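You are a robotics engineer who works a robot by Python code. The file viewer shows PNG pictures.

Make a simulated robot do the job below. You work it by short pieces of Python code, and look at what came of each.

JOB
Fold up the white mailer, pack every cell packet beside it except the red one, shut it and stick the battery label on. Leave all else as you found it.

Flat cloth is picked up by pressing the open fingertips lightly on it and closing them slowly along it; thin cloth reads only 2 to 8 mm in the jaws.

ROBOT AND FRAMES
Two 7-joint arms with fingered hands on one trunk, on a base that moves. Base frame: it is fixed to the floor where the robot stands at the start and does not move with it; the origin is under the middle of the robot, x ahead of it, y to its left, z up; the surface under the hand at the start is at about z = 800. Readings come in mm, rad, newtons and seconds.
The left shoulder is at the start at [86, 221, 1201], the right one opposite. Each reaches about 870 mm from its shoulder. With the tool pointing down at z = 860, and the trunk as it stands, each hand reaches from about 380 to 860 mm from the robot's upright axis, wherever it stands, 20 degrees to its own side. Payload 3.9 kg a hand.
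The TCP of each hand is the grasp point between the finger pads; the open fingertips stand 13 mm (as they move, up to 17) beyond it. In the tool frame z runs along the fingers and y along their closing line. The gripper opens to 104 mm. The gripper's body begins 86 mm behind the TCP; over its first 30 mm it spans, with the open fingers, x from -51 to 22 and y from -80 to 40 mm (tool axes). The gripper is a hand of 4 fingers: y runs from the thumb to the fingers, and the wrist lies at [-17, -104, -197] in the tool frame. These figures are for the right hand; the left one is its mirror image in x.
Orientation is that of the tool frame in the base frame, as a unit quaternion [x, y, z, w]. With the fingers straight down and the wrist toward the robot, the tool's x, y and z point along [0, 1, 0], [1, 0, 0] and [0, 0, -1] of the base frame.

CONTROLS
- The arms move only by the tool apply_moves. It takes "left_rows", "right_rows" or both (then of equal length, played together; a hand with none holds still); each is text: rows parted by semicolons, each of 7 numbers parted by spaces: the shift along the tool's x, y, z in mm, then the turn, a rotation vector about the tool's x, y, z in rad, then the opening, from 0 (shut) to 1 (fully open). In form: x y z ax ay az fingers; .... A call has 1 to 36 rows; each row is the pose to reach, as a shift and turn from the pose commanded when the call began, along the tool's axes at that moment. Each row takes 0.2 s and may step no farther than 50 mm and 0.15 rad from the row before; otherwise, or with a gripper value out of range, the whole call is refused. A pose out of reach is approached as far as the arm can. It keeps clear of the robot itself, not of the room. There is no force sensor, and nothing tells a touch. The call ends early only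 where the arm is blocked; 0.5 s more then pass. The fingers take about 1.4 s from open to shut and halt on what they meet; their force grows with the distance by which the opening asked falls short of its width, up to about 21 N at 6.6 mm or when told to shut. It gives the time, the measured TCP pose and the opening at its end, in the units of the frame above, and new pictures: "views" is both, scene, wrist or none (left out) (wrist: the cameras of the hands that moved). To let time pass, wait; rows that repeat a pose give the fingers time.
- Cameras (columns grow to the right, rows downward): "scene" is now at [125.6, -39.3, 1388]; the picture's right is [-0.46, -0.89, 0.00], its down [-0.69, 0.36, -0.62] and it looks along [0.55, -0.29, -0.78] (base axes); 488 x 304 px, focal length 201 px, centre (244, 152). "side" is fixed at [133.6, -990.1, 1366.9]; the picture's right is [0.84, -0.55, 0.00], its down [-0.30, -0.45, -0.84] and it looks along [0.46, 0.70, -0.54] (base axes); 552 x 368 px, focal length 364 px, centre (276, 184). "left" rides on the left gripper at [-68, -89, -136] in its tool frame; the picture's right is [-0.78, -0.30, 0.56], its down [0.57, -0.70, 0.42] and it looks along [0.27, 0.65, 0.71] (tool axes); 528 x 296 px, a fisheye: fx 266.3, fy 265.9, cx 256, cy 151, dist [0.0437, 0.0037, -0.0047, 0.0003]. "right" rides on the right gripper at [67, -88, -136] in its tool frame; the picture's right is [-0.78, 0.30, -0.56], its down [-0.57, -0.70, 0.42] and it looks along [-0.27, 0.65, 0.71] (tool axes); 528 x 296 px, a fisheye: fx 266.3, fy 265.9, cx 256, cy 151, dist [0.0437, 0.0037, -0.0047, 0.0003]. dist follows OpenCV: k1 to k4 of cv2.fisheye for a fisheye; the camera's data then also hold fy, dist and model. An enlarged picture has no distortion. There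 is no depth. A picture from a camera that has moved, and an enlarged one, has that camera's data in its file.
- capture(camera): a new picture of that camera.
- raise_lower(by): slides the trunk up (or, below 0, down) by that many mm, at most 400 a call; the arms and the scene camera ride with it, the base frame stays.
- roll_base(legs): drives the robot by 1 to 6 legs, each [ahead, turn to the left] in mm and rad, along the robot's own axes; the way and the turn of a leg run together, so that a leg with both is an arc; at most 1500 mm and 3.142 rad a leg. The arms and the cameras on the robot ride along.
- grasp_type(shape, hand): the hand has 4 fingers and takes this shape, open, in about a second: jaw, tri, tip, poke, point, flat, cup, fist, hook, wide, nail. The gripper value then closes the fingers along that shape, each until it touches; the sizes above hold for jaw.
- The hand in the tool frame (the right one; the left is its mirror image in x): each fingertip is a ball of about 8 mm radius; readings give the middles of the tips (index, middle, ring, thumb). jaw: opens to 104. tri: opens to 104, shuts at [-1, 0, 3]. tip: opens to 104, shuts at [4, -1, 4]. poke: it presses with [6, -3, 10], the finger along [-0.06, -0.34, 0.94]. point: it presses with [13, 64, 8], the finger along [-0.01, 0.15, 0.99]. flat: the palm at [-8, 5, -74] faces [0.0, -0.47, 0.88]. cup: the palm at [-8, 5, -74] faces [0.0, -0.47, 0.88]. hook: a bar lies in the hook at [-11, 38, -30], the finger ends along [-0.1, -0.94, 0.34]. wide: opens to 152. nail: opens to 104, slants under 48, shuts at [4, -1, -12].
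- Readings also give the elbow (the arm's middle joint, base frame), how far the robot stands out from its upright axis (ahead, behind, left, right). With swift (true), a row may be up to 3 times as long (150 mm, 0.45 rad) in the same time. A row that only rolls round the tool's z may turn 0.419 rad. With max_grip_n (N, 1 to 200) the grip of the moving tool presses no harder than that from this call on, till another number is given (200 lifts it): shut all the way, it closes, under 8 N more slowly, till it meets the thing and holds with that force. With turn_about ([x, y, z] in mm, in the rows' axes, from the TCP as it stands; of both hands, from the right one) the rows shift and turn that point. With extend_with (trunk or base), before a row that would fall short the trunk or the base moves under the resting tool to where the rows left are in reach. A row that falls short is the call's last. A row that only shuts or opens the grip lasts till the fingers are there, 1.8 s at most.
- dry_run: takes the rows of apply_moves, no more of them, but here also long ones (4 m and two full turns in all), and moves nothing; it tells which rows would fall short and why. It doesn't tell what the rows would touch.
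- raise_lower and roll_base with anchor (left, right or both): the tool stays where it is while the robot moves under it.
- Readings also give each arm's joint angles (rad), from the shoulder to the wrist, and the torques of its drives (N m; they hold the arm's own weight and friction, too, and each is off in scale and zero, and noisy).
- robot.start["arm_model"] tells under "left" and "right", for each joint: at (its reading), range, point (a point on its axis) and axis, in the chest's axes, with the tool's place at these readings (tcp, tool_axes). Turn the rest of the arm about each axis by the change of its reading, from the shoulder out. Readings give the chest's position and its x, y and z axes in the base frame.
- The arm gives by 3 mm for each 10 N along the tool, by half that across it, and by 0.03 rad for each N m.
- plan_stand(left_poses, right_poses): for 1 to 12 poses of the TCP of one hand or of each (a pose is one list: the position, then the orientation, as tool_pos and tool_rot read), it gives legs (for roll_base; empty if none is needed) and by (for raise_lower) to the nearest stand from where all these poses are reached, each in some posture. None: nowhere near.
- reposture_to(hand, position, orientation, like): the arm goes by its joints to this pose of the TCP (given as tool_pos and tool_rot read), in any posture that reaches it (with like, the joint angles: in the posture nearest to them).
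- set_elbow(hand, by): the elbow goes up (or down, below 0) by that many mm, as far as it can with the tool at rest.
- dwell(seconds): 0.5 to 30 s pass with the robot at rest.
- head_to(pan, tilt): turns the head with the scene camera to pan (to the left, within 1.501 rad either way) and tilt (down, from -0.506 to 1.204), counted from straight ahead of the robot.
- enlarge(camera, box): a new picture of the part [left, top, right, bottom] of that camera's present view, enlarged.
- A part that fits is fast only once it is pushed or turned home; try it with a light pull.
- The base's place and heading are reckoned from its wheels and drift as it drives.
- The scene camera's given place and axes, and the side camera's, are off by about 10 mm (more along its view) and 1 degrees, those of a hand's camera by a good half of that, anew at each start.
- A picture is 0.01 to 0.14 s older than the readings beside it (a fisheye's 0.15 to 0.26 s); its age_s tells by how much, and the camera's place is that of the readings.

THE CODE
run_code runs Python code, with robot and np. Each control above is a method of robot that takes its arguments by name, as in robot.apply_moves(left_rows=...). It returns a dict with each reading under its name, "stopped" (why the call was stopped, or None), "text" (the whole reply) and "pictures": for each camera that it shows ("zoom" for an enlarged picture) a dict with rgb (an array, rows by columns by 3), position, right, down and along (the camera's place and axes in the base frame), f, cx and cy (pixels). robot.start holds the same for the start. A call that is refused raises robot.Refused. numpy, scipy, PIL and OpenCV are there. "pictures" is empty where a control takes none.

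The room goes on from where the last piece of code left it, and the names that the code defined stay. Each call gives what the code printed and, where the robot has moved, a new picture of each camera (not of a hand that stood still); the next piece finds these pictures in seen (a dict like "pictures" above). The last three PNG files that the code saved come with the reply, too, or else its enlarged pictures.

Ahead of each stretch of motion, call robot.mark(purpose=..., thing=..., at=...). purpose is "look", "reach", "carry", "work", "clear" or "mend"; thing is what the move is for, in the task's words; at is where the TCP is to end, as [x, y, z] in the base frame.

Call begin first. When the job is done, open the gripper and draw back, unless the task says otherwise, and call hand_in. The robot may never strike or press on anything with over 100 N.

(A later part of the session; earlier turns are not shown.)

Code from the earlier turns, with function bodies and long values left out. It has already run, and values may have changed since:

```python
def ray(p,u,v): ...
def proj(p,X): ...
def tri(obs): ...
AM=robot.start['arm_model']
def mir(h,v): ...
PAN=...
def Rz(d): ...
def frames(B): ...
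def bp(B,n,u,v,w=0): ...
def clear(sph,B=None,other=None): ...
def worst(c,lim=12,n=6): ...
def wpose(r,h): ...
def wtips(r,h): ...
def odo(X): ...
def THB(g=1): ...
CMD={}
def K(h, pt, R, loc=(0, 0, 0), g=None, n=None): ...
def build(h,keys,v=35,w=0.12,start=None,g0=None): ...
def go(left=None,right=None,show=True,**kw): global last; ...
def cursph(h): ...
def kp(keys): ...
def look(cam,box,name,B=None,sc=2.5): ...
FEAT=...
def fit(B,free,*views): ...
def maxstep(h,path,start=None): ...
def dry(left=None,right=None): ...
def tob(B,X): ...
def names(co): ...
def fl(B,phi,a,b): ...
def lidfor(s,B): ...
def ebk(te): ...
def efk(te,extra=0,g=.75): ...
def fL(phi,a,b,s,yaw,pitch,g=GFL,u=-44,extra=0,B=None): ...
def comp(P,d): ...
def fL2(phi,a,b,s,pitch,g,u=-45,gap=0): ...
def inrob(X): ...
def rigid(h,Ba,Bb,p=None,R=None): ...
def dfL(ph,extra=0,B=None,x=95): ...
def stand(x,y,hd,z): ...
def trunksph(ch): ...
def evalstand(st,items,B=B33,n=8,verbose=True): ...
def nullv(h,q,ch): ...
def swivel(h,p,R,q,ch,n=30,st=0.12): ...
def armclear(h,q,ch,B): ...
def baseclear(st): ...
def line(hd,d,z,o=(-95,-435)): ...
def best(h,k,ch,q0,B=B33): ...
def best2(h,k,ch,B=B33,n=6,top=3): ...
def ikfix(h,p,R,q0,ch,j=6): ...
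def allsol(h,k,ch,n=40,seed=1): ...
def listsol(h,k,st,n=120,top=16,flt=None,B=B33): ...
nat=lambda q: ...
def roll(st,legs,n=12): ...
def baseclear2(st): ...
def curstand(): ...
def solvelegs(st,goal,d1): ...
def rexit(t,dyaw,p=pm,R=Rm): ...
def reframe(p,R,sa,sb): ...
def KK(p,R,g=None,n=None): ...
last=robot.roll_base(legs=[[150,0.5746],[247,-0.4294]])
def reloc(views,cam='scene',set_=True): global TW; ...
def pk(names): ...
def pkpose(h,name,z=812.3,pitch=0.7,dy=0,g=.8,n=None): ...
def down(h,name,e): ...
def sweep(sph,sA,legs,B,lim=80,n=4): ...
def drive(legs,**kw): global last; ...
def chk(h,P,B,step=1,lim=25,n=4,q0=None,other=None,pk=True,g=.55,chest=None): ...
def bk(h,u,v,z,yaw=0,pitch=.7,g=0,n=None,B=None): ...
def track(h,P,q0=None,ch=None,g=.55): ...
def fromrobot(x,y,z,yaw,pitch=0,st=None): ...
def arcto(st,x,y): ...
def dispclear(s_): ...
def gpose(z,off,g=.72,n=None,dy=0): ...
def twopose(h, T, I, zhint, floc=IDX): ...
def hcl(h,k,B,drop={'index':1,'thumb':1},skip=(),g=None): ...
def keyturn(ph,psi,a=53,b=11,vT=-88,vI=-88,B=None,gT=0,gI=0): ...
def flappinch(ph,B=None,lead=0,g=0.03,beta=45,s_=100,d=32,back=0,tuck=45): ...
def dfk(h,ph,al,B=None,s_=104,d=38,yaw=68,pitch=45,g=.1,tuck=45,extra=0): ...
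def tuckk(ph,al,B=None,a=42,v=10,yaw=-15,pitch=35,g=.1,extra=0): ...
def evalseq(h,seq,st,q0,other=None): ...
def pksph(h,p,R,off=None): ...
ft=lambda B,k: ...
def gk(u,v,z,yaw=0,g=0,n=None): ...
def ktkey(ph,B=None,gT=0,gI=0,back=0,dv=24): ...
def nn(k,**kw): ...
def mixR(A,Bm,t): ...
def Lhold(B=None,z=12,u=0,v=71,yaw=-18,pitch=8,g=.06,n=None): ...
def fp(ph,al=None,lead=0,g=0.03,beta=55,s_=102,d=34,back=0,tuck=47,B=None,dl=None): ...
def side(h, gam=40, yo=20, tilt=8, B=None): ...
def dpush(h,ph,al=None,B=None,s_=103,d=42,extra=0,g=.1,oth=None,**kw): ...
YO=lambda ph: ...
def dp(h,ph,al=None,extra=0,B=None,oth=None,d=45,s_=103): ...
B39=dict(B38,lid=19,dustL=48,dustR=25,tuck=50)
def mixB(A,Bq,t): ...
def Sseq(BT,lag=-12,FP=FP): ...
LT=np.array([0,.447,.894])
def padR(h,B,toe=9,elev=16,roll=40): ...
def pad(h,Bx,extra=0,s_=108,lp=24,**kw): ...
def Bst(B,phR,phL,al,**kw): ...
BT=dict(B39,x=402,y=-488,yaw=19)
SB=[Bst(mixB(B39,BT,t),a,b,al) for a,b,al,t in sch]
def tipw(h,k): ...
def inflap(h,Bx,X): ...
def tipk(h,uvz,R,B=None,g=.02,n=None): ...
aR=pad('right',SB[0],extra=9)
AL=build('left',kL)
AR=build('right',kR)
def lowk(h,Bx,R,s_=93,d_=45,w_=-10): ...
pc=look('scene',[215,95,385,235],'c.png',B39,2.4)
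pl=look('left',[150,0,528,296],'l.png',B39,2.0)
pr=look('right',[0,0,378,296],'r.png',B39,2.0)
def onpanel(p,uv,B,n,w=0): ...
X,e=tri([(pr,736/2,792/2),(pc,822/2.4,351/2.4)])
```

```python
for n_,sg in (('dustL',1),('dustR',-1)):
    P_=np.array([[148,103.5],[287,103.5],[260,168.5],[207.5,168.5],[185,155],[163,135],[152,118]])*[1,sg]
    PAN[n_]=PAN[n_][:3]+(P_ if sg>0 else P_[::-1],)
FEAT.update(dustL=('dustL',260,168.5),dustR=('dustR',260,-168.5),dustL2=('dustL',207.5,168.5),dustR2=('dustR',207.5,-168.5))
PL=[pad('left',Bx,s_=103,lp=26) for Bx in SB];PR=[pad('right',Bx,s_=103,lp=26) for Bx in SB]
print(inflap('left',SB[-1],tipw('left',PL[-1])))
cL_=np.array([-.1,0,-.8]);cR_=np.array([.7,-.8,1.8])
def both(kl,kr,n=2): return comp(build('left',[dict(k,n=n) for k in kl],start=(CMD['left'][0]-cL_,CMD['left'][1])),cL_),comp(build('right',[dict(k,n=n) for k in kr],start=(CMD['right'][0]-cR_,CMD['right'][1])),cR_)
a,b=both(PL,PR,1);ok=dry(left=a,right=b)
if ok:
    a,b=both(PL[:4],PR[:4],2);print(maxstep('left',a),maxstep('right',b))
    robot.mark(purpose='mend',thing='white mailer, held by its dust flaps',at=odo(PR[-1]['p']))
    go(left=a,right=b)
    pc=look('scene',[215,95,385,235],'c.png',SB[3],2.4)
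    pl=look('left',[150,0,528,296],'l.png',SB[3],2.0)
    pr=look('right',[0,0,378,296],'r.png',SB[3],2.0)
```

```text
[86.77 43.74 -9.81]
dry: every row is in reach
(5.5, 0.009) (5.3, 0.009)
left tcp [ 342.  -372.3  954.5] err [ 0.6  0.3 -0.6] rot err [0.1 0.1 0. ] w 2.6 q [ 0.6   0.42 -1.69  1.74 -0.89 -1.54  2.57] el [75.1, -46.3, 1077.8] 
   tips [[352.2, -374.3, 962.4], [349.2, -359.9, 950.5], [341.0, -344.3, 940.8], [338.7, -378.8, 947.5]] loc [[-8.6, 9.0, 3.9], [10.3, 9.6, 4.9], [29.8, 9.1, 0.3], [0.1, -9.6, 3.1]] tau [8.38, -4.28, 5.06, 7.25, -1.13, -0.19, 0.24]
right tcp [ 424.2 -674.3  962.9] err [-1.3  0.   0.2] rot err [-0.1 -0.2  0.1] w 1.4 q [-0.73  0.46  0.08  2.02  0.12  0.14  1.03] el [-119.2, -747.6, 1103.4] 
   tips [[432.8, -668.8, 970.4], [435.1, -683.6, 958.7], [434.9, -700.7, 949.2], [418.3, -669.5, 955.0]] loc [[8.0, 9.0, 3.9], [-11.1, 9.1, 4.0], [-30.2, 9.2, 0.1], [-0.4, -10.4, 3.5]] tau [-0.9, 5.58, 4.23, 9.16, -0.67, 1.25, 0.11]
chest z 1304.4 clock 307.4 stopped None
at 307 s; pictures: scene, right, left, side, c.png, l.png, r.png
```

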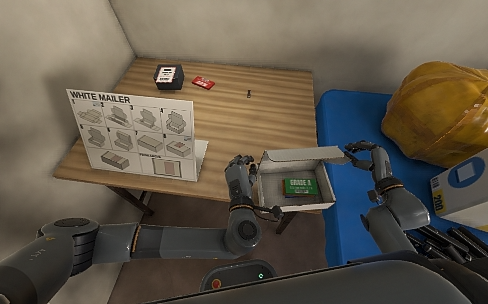

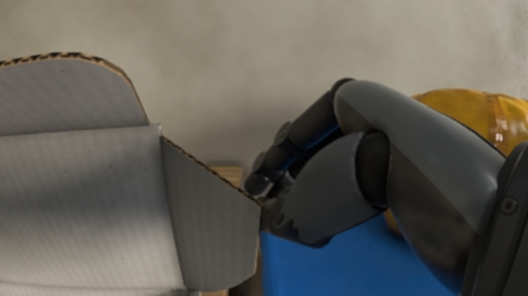

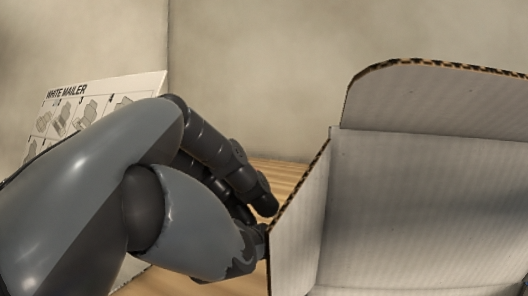

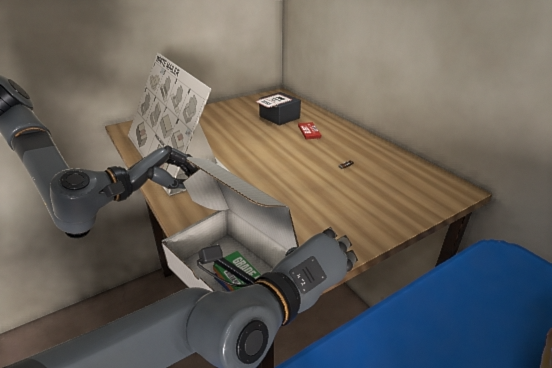

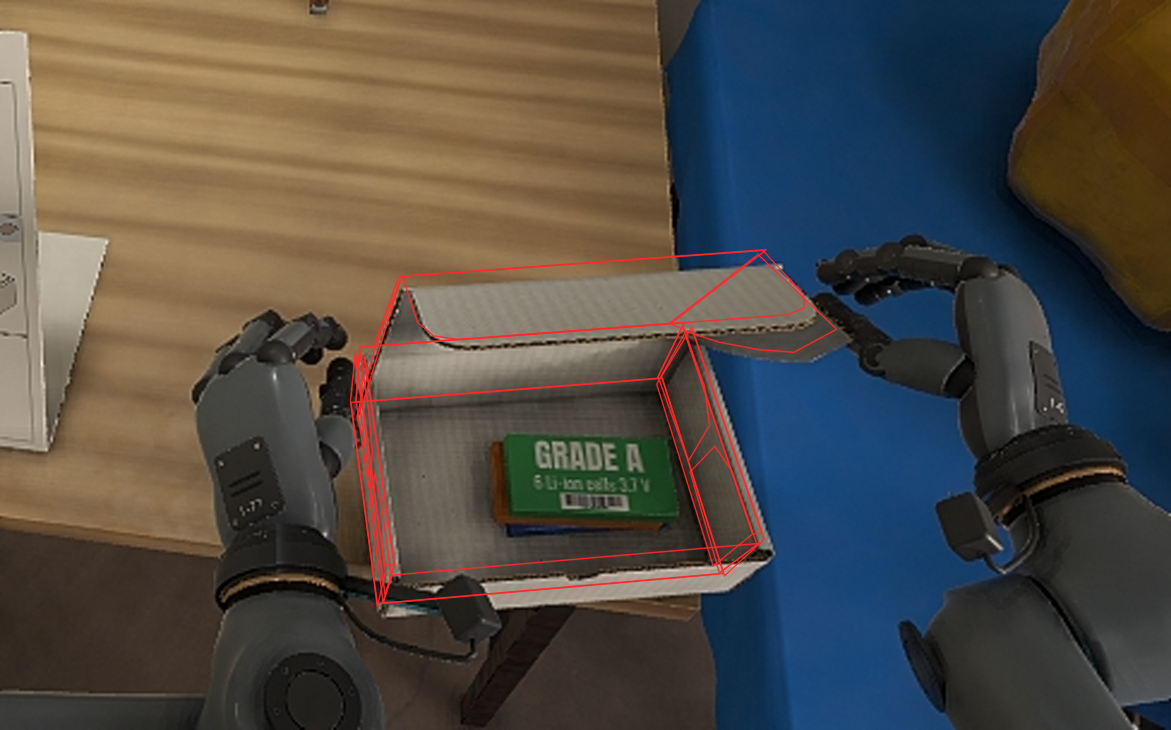

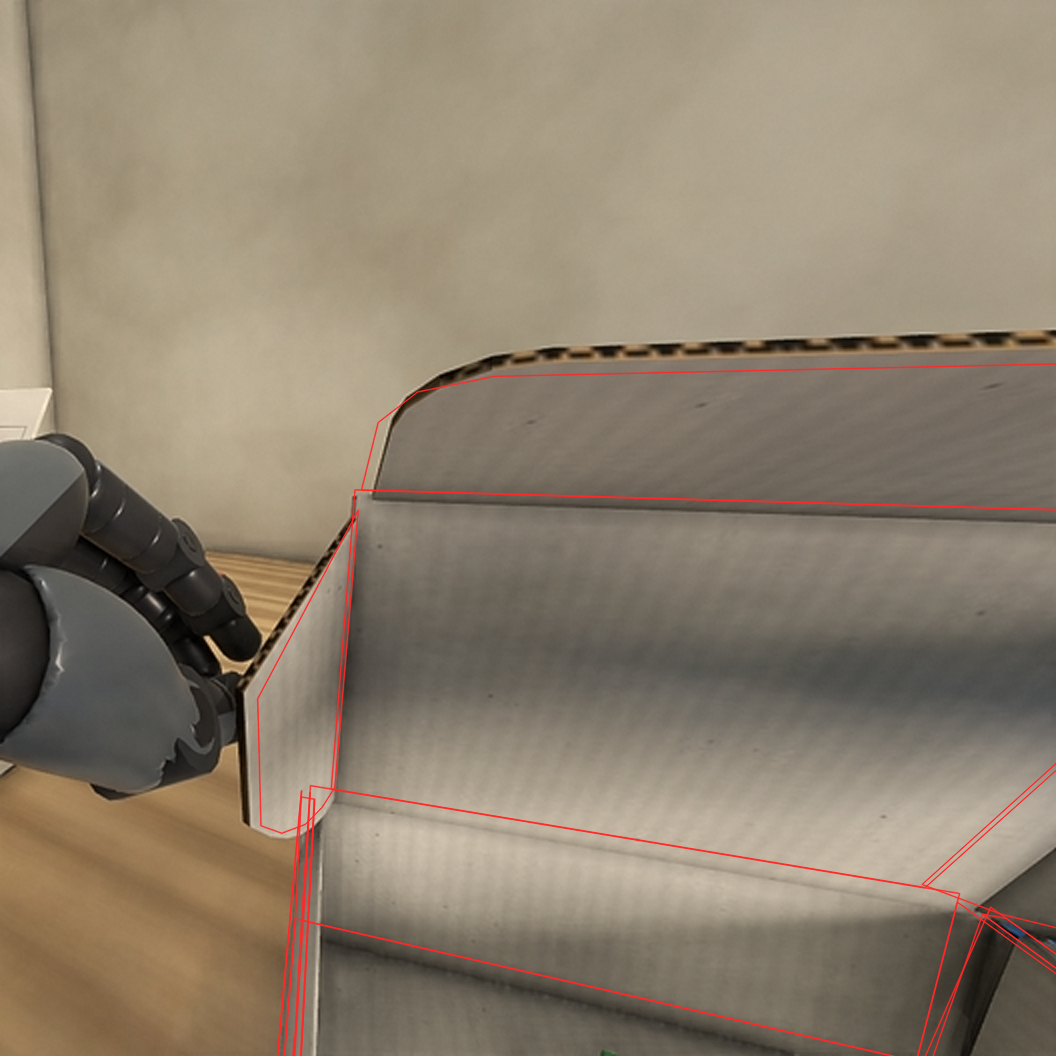

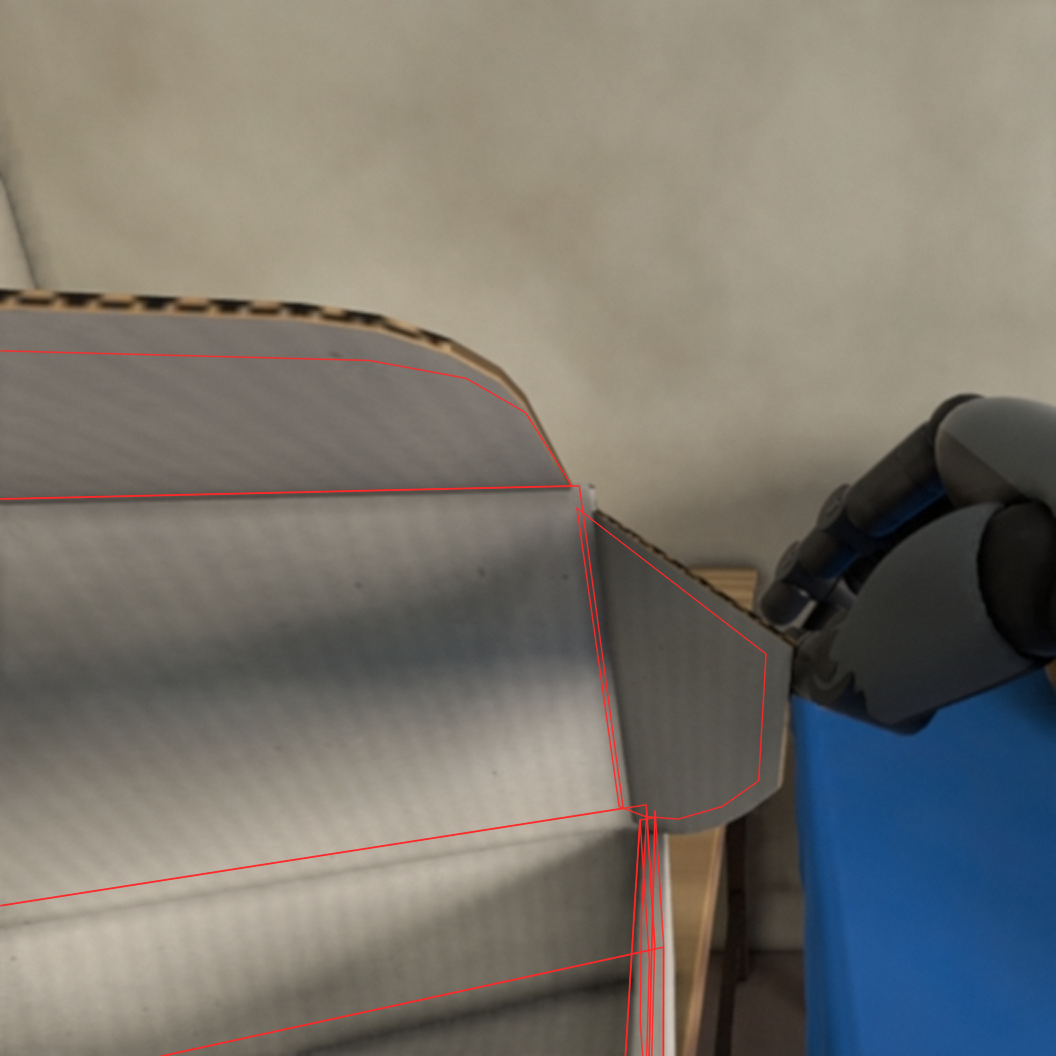

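```python
FEAT['lidLi']=('lid',294,103);FEAT['lidRi']=('lid',294,-103)
B40=fit(dict(B39,dustL=60,dustR=38),['x','y','yaw','lid','dustL','dustR'],(pl,{'dustL':(243,688),'dustL2':(246,822),'lidLi':(373,497)}),(pr,{'dustR':(795,643),'dustR2':(781,785),'lidRi':(571,487)}),(pc,{'dustR':(851,342),'dustR2':(810,362),'lidR':(781,266),'lidL':(404,288),'frontL':(388,590),'frontR':(771,556),'baseFR':(733,593)}))
for h in ('left','right'):
    t_=wtips(last,h)[3];print(h,tob(B40,t_).round(1),inflap(h,B40,t_).round(1),worst(clear(cursph(h),B40),15,5))
    sg=1 if h=='left' else -1
    n_='dustL' if sg>0 else 'dustR'
    # crossing of the link with the tip edge
    R=wpose(last,h)[1];l=R@LT;e0=bp(B40,n_,146.5,sg*168.5);e1=bp(B40,n_,147.5,sg*168.5)-e0
    A=np.c_[-l,-e1,np.cross(l,e1)];print('  lp,s,gap',np.linalg.solve(A,e0-t_).round(1))
```

```text
{'x': 335.2, 'y': -522.1, 'yaw': 11.0, 'lid': 18.4, 'dustL': 61.2, 'dustR': 32.7} rms px 4.0 [('lidLi', [-0.0, -8.0]), ('dustR', [-2.0, 7.0]), ('lidRi', [7.0, -0.0]), ('dustR', [2.0, -8.0]), ('lidL', [-1.0, -6.0]), ('frontR', [-3.0, 6.0])]
left [ 30.8 140.  147.5] [ 84.8  45.5 -16.6] thumb/dustL:-4
  lp,s,gap [27.5 98.3 10.2]
right [  53.4 -160.5  155. ] [ 86.9  52.4 -23.9] thumb/dustR:-4
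  lp,s,gap [ 29.7 101.3  -8.6]
at 307 s; pictures: none, as the robot has not moved
```

```python
def pad2(h,Bx,s_=102,lp=27,gl=9.2,gt=9.4,**kw):
    sg=1 if h=='left' else -1;n_='dustL' if sg>0 else 'dustR';R=padR(h,Bx,**kw);E=bp(Bx,n_,146.5+s_,sg*168.5);vv=Rz(Bx['yaw'])@[0,sg,0.]
    tip=E+vv*gl+R@LT*lp
    w=inflap(h,Bx,tip)[2];nv=-(frames(Bx)[n_][1][:,2]@vv)
    if w>-gt: tip=tip+vv*(w+gt)/nv
    return K(h,tip,R,THB(.02),g=.02,n=1)
B40=dict(B40,lid=18.6)
sch2=[(40,69,76,0),(46,76,75.5,.04),(50,80,75,.22),(55,81,74.5,.47),(61,82,74,.72),(68,82.5,73,.92),(76,83,71.5,1),(84,86,69.5,1),(91,92,67,1)]
SB=[Bst(mixB(B40,BT,t),a,b,al) for a,b,al,t in sch2]
PL=[pad2('left',Bx) for Bx in SB];PR=[pad2('right',Bx) for Bx in SB]
for h,PP in (('left',PL),('right',PR)):
    print(tob(B40,wtips(last,h)[3]).round(1),[ (tob(B40,tipw(h,k)).round().tolist()) for k in PP[:4]],inflap(h,SB[-1],tipw(h,PP[-1])).round(1))
cL_=np.array([-.5,-.2,0]);cR_=np.array([1.1,-.2,.3])
a,b=both(PL[:4],PR[:4],2);print(maxstep('left',a),maxstep('right',b))
go(left=a,right=b)
pc=look('scene',[215,95,385,235],'c.png',SB[3],2.4)
pl=look('left',[150,0,528,296],'l.png',SB[3],2.0)
pr=look('right',[0,0,378,296],'r.png',SB[3],2.0)
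```

```text
[ 30.8 140.  147.5] [[24.0, 132.0, 149.0], [23.0, 125.0, 148.0], [31.0, 125.0, 147.0], [44.0, 130.0, 146.0]] [85.1 44.  -9.4]
[  53.4 -160.5  155. ] [[42.0, -158.0, 154.0], [40.0, -153.0, 152.0], [53.0, -145.0, 151.0], [72.0, -134.0, 149.0]] [85.1 44.2 -9.4]
(6.9, 0.017) (11.0, 0.017)
left tcp [ 355.1 -380.7  952.8] err [-1.3 -1.3  0.2] rot err [0.  0.1 0. ] w 3.1 q [ 0.59  0.35 -1.66  1.66 -0.87 -1.57  2.56] el [78.0, -66.0, 1070.8] 
   tips [[365.4, -382.3, 960.7], [361.7, -368.0, 948.7], [352.8, -352.8, 939.1], [351.4, -386.7, 945.3]] loc [[-8.6, 9.0, 3.9], [10.3, 9.6, 4.9], [29.8, 9.1, 0.3], [1.1, -9.8, 2.7]] tau [9.18, -4.47, 4.9, 7.54, -1.29, 0.02, 0.29]
right tcp [ 436.6 -644.   955.6] err [-2.   0.2 -0.3] rot err [0.2 0.1 0.1] w 0.3 q [-0.66  0.48  0.02  1.99  0.12  0.12  1.01] el [-100.9, -749.4, 1094.1] 
   tips [[444.9, -638.0, 963.1], [447.9, -652.7, 951.3], [448.5, -669.7, 941.7], [430.4, -639.4, 947.8]] loc [[8.0, 9.0, 3.9], [-11.1, 9.1, 4.0], [-30.2, 9.2, 0.1], [-0.4, -10.4, 3.5]] tau [-0.19, 4.95, 3.89, 9.04, -0.83, 1.01, 0.01]
chest z 1304.9 clock 309.5 stopped None
at 309 s; pictures: scene, right, left, side, c.png, l.png, r.png
```

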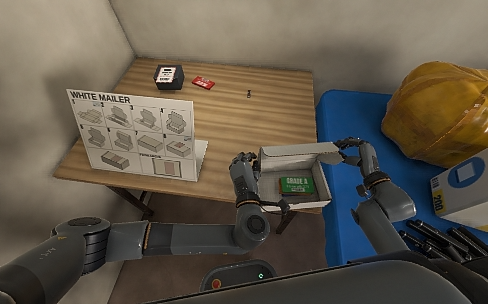

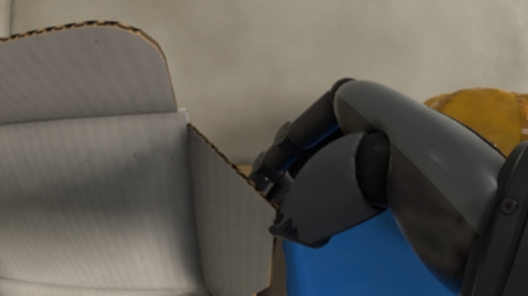

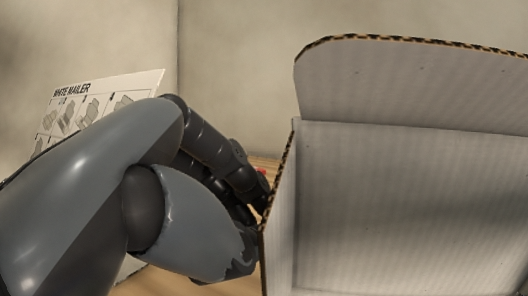

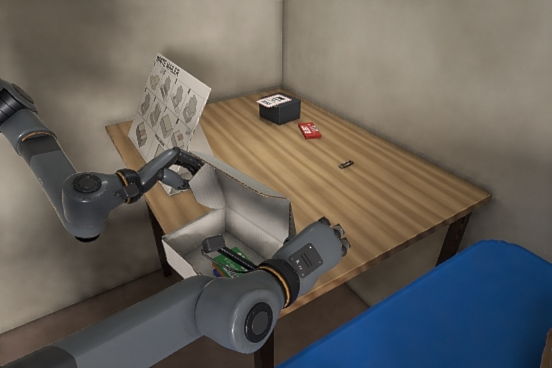

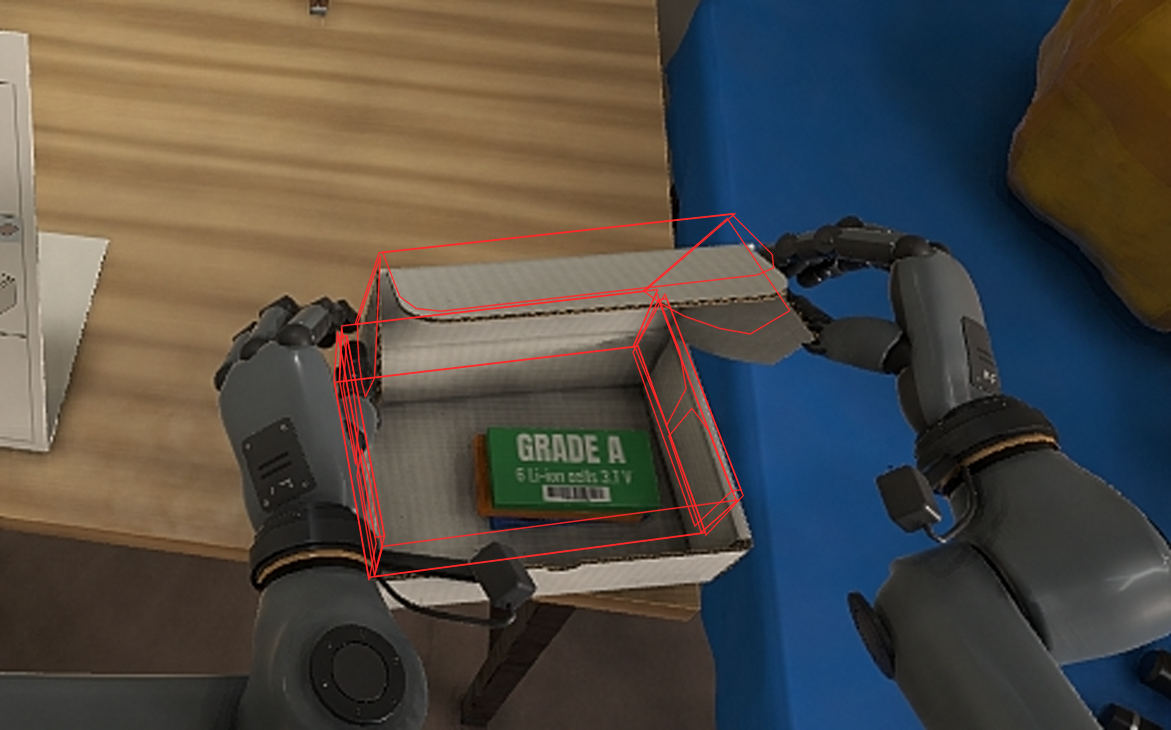

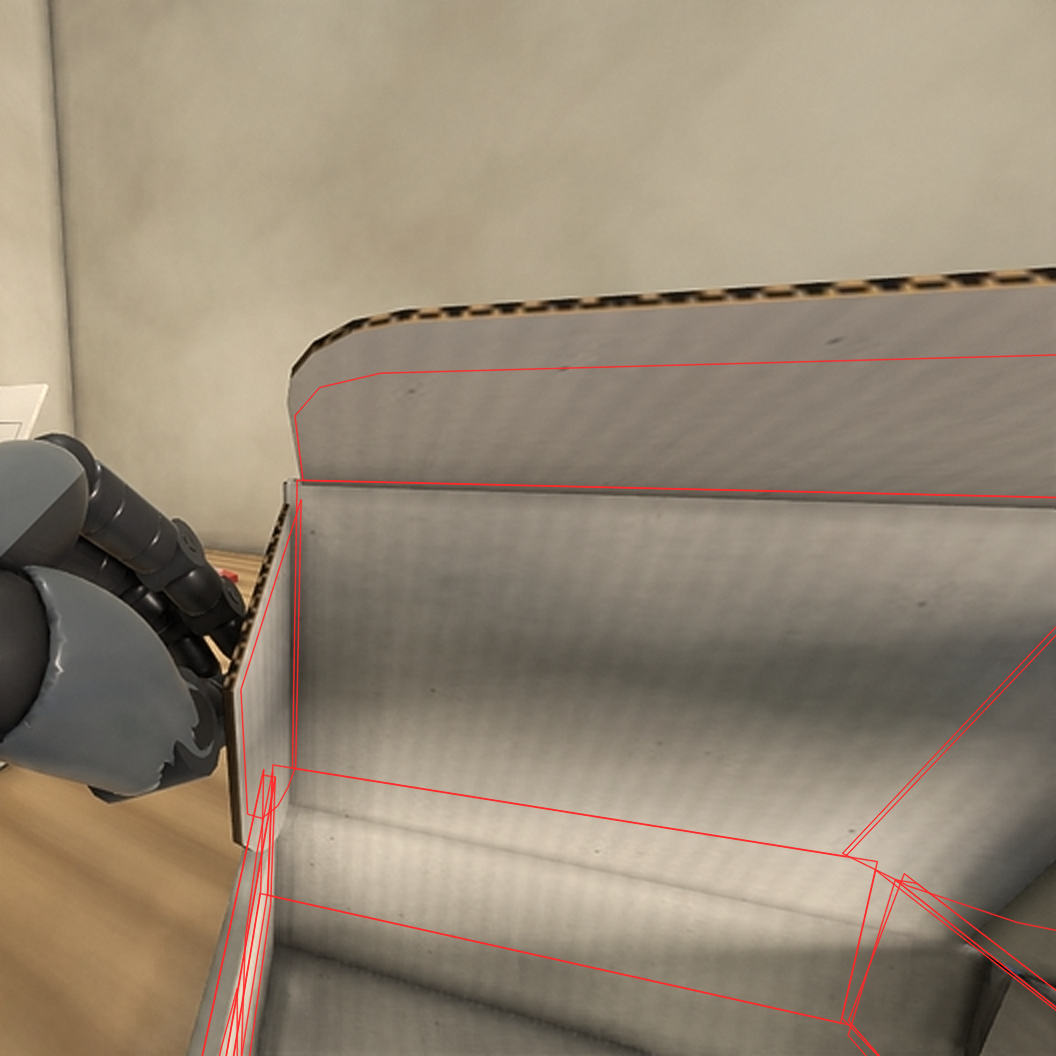

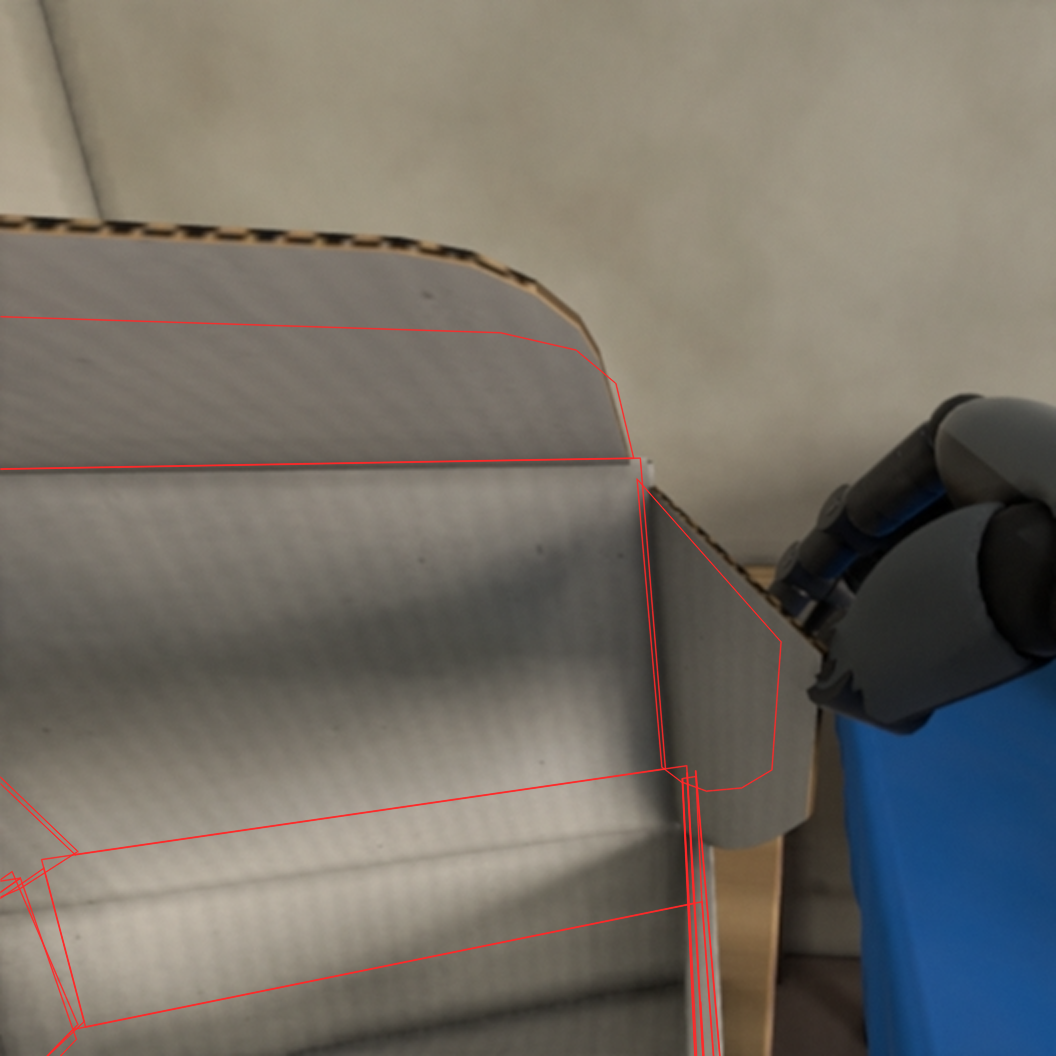

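```python
B41=fit(dict(B40,dustL=75,dustR=45,x=340,y=-508),['x','y','yaw','lid','dustL','dustR'],(pl,{'dustL':(229,683),'dustL2':(237,840),'lidLi':(302,483)}),(pr,{'dustR':(826,652),'dustR2':(810,816),'lidRi':(630,460)}),(pc,{'dustR2':(774,363),'lidR':(752,245),'lidL':(381,269),'frontR':(749,545),'baseFR':(713,580)}))
def rep(B):
  for h in ('left','right'):
    t_=wtips(last,h)[3];sg=1 if h=='left' else -1;n_='dustL' if sg>0 else 'dustR'
    R=wpose(last,h)[1];l=R@LT;e0=bp(B,n_,146.5,sg*168.5);e1=bp(B,n_,147.5,sg*168.5)-e0
    A=np.c_[-l,-e1,np.cross(l,e1)];print(h,'tip',tob(B,t_).round(1),'in flap',inflap(h,B,t_).round(1),'idx',inflap(h,B,wtips(last,h)[0]).round(1),'lp,s,gap',np.linalg.solve(A,e0-t_).round(1),worst(clear(cursph(h),B),15,5))
rep(B41)
pc=look('scene',[215,95,385,235],'c.png',B41,2.4)
pl=look('left',[180,120,340,296],'l.png',None,2.0)
pr=look('right',[180,120,340,296],'r.png',None,2.0)
```

```text
{'x': 342.1, 'y': -510.1, 'yaw': 11.3, 'lid': 16.8, 'dustL': 81.7, 'dustR': 46.6} rms px 3.6 [('dustL', [-1.0, 10.0]), ('lidLi', [2.0, -6.0])]
left tip [ 33.3 119.2 145.3] in flap [ 81.2  34.2 -10.9] idx [ 93.3  17.2 -15. ] lp,s,gap [35.4 97.7 10.9] thumb/dustL:-4 index/dustL:6 index/lid:13
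right tip [  61.3 -144.1  147.8] in flap [ 77.9  31.1 -26.5] idx [ 89.9  19.5 -39.5] lp,s,gap [ 48.  100.1  -7. ] thumb/dustR:-6
at 309 s; pictures: c.png, l.png, r.png
```

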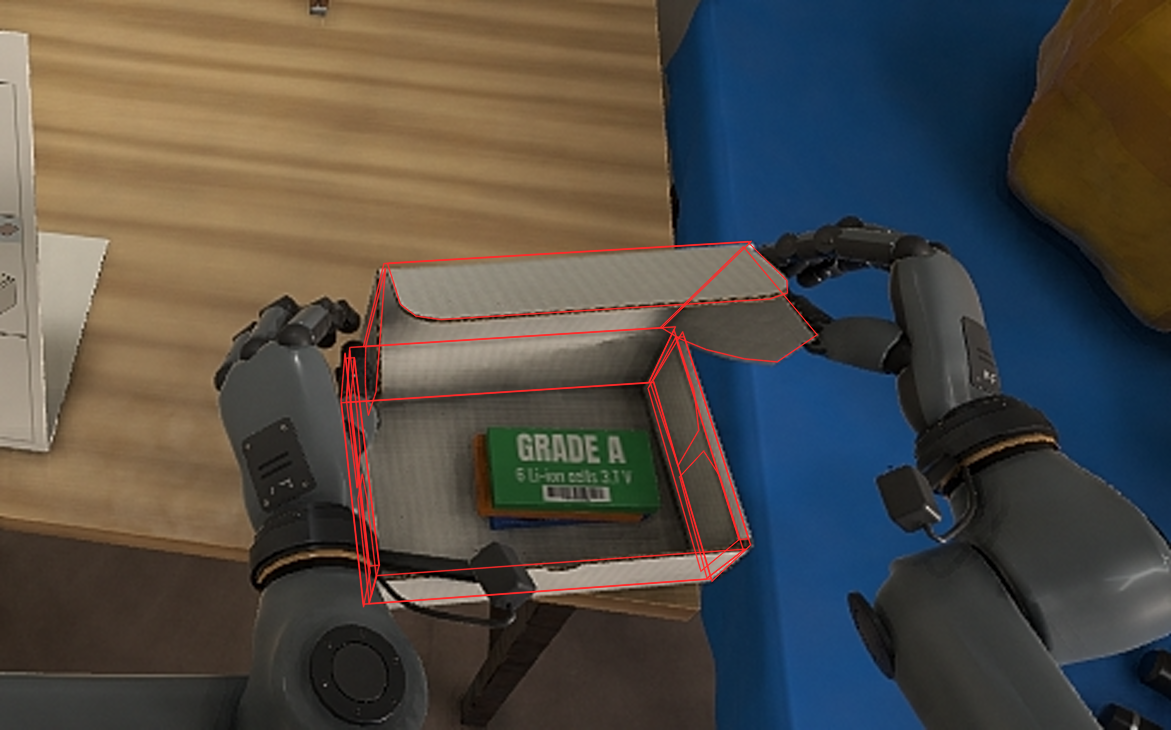

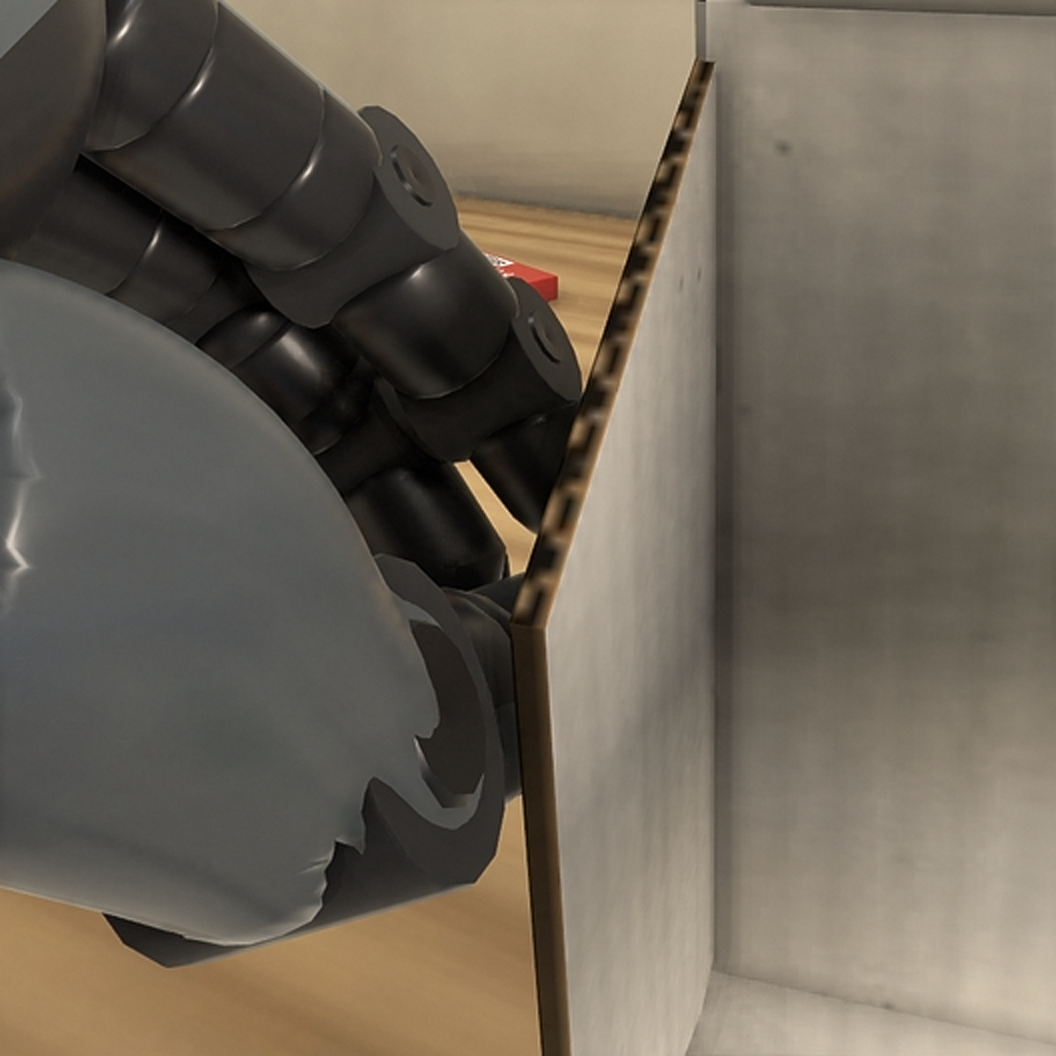

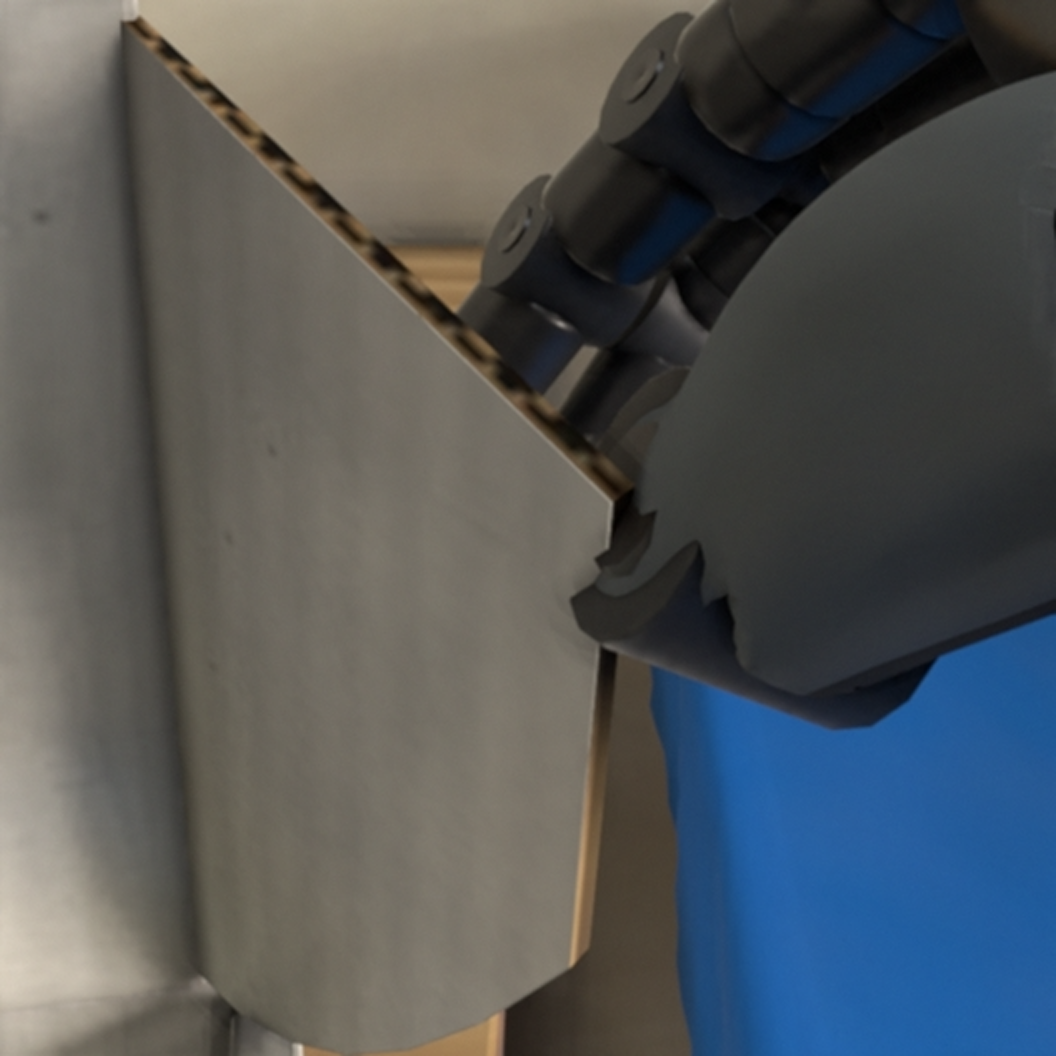

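```python
sch3=[(54,81.5,77.5,45,35,41),(62,81.5,77,42,35,42),(70,81.5,76,39,35,44),(78,82,75,36,35,46),(85,85.5,73,35,35,48),(91.5,91.5,70,35,35,48)]
SB=[Bst(B41,a,b,al) for a,b,al,_,_,_ in sch3]
PL=[pad2('left',Bx,s_=99+i*.3,lp=c[4],gl=9.5,roll=c[5]) for i,(Bx,c) in enumerate(zip(SB,sch3))];PR=[pad2('right',Bx,s_=100+i*.1,lp=c[3],gl=7.5,roll=c[5]) for i,(Bx,c) in enumerate(zip(SB,sch3))]
for h,PP in (('left',PL),('right',PR)):
    print(h,tob(B41,wtips(last,h)[3]).round(1),[ (tob(B41,tipw(h,k)).round(1).tolist()) for k in PP]);k=PP[-1]
    print(inflap(h,SB[-1],tipw(h,k)).round(1),inflap(h,SB[-1],k['p']+k['R']@mir(h,[8.3,9,3.9])).round(1))
    LB=[Bst(B41,91.5,91.5,al) for al in (64,58,52,46,40,35)];sd=inflap(h,SB[-1],tipw(h,k))
    chk(h,kp(PP)+kp([lowk(h,Bx,k['R'],*sd) for Bx in LB]),SB+LB,pk=False,g=.02,lim=30,n=6,step=2)
```

```text
left [ 33.3 119.2 145.3] [[30.5, 118.1, 145.5], [29.7, 118.1, 145.1], [28.2, 118.1, 143.9], [26.7, 117.9, 142.6], [23.4, 115.8, 139.7], [19.3, 111.9, 135.0]]
[80.1 36.8 -9.4] [ 87.8  18.4 -13. ]
0 [ 35. 124. 152.] [ 0.5  0.4 -1.6  1.7 -1.  -1.4  2.5]  thumb/dustL:-4 index/dustL:5 index/lid:14 mid/dustL:18 thumb/lid:26 mid/lid:27
2 [ 33. 124. 150.] [ 0.3  0.4 -1.4  1.7 -1.1 -1.3  2.5]  thumb/dustL:-4 index/dustL:6 index/lid:14 mid/dustL:19 thumb/lid:27 mid/lid:27
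4 [ 28. 122. 145.] [ 0.2  0.3 -1.3  1.6 -1.2 -1.2  2.5]  thumb/dustL:-2 index/dustL:6 index/lid:14 mid/dustL:18 mid/lid:27 thumb/lid:27
6 [ 18. 118. 134.] [ 0.1  0.3 -1.3  1.6 -1.3 -1.2  2.5]  thumb/dustL:-1 index/dustL:4 index/lid:12 mid/dustL:17 mid/lid:26 thumb/lid:28
8 [  8. 118. 118.] [ 0.   0.3 -1.3  1.6 -1.4 -1.1  2.6]  thumb/dustL:-1 index/dustL:4 index/lid:12 mid/dustL:17 mid/lid:27 thumb/lid:27
10 [  1. 118. 101.] [ 0.   0.2 -1.2  1.5 -1.5 -1.1  2.6]  thumb/dustL:-1 index/dustL:4 index/lid:12 thumb/brL:13 thumb/inL:13 thumb/outL:13
11 [ -1. 118.  94.] [-0.   0.2 -1.2  1.5 -1.5 -1.1  2.7]  thumb/dustL:-1 index/dustL:4 thumb/brL:5 thumb/inL:5 thumb/outL:6 mid/brL:9
right [  61.3 -144.1  147.8] [[51.2, -142.4, 146.3], [42.9, -135.2, 145.5], [35.0, -127.4, 144.1], [28.3, -120.2, 142.9], [23.4, -116.1, 139.9], [19.3, -111.9, 135.0]]
[80.1 36.8 -9.4] [ 87.8  18.4 -13. ]
0 [  56. -148.  153.] [-0.7  0.4  0.   2.   0.1  0.1  1. ]  thumb/dustR:-4 index/dustR:26 thumb/lid:30
2 [  40. -133.  150.] [-0.7  0.3  0.   2.1  0.1  0.1  1. ]  thumb/dustR:-5 index/dustR:13 index/lid:18 mid/dustR:24 thumb/lid:26
4 [  28. -123.  145.] [-0.8  0.3 -0.   2.1  0.   0.1  1. ]  thumb/dustR:-3 index/dustR:6 index/lid:14 mid/dustR:18 mid/lid:27 thumb/lid:27
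6 [  18. -118.  134.] [-0.8  0.2 -0.   2.1  0.   0.1  1. ]  thumb/dustR:-1 index/dustR:4 index/lid:12 mid/dustR:17 mid/lid:26 thumb/lid:28
8 [   8. -118.  118.] [-0.8  0.2 -0.   2.   0.   0.2  1. ]  thumb/dustR:-1 index/dustR:4 index/lid:12 mid/dustR:17 mid/lid:27 thumb/lid:27
10 [   1. -118.  101.] [-0.8  0.2 -0.   2.   0.   0.2  1. ]  thumb/dustR:-1 index/dustR:4 index/lid:12 thumb/brR:13 thumb/inR:13 thumb/outR:13
11 [  -1. -118.   94.] [-0.8  0.2 -0.   1.9  0.   0.3  1. ]  thumb/dustR:-1 index/dustR:4 thumb/brR:5 thumb/inR:5 thumb/outR:6 mid/brR:9
at 309 s; pictures: none, as the robot has not moved
```

```python
robot.mark(purpose='work',thing='dust flaps of the white mailer',at=odo(PR[-1]['p']))
def both(kl,kr,n=2):
    o=[]
    for h,ks,c in (('left',kl,cL_),('right',kr,cR_)): o.append(build(h,[dict(k,p=k['p']+c,n=n) for k in ks]))
    return o
cL_=np.array([-.3,.3,0]);cR_=np.array([.5,-.3,0])
a,b=both(PL,PR,2);print(maxstep('left',a),maxstep('right',b))
go(left=a,right=b)
pc=look('scene',[215,95,385,235],'c.png',SB[-1],2.4)
pl=look('left',[150,0,528,296],'l.png',SB[-1],2.0)
pr=look('right',[0,0,378,296],'r.png',SB[-1],2.0)
```

```text
(3.7, 0.029) (6.2, 0.034)
left tcp [ 341.7 -388.7  940.9] err [-0.5  0.2  0.3] rot err [-0.2 -0.2 -0. ] w 4.6 q [ 0.56  0.36 -1.68  1.65 -0.91 -1.52  2.72] el [70.0, -63.2, 1070.2] 
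   tips [[351.9, -389.4, 949.1], [348.7, -376.8, 935.2], [340.3, -362.9, 923.5], [337.5, -395.6, 934.3]] loc [[-8.6, 9.0, 3.9], [10.3, 9.6, 4.9], [29.8, 9.1, 0.3], [1.2, -10.1, 2.3]] tau [8.35, -6.19, 4.2, 8.12, -1.29, 0.49, 0.23]
right tcp [ 388.  -621.6  942. ] err [-1.4  0.2  1.4] rot err [-0.3 -0.5  0.1] w 0.0 q [-0.79  0.26 -0.02  2.09  0.09  0.11  0.97] el [-150.0, -691.7, 1088.9] 
   tips [[397.1, -617.5, 949.8], [398.2, -630.9, 936.2], [396.8, -646.6, 924.7], [384.8, -617.0, 937.9]] loc [[8.0, 9.0, 3.9], [-11.1, 9.1, 4.0], [-30.2, 9.2, 0.1], [0.5, -6.4, 2.9]] tau [-2.08, 3.28, 0.09, 9.23, -0.81, 0.95, 0.09]
chest z 1304.3 clock 312.4 stopped None
at 312 s; pictures: scene, right, left, side, c.png, l.png, r.png
```

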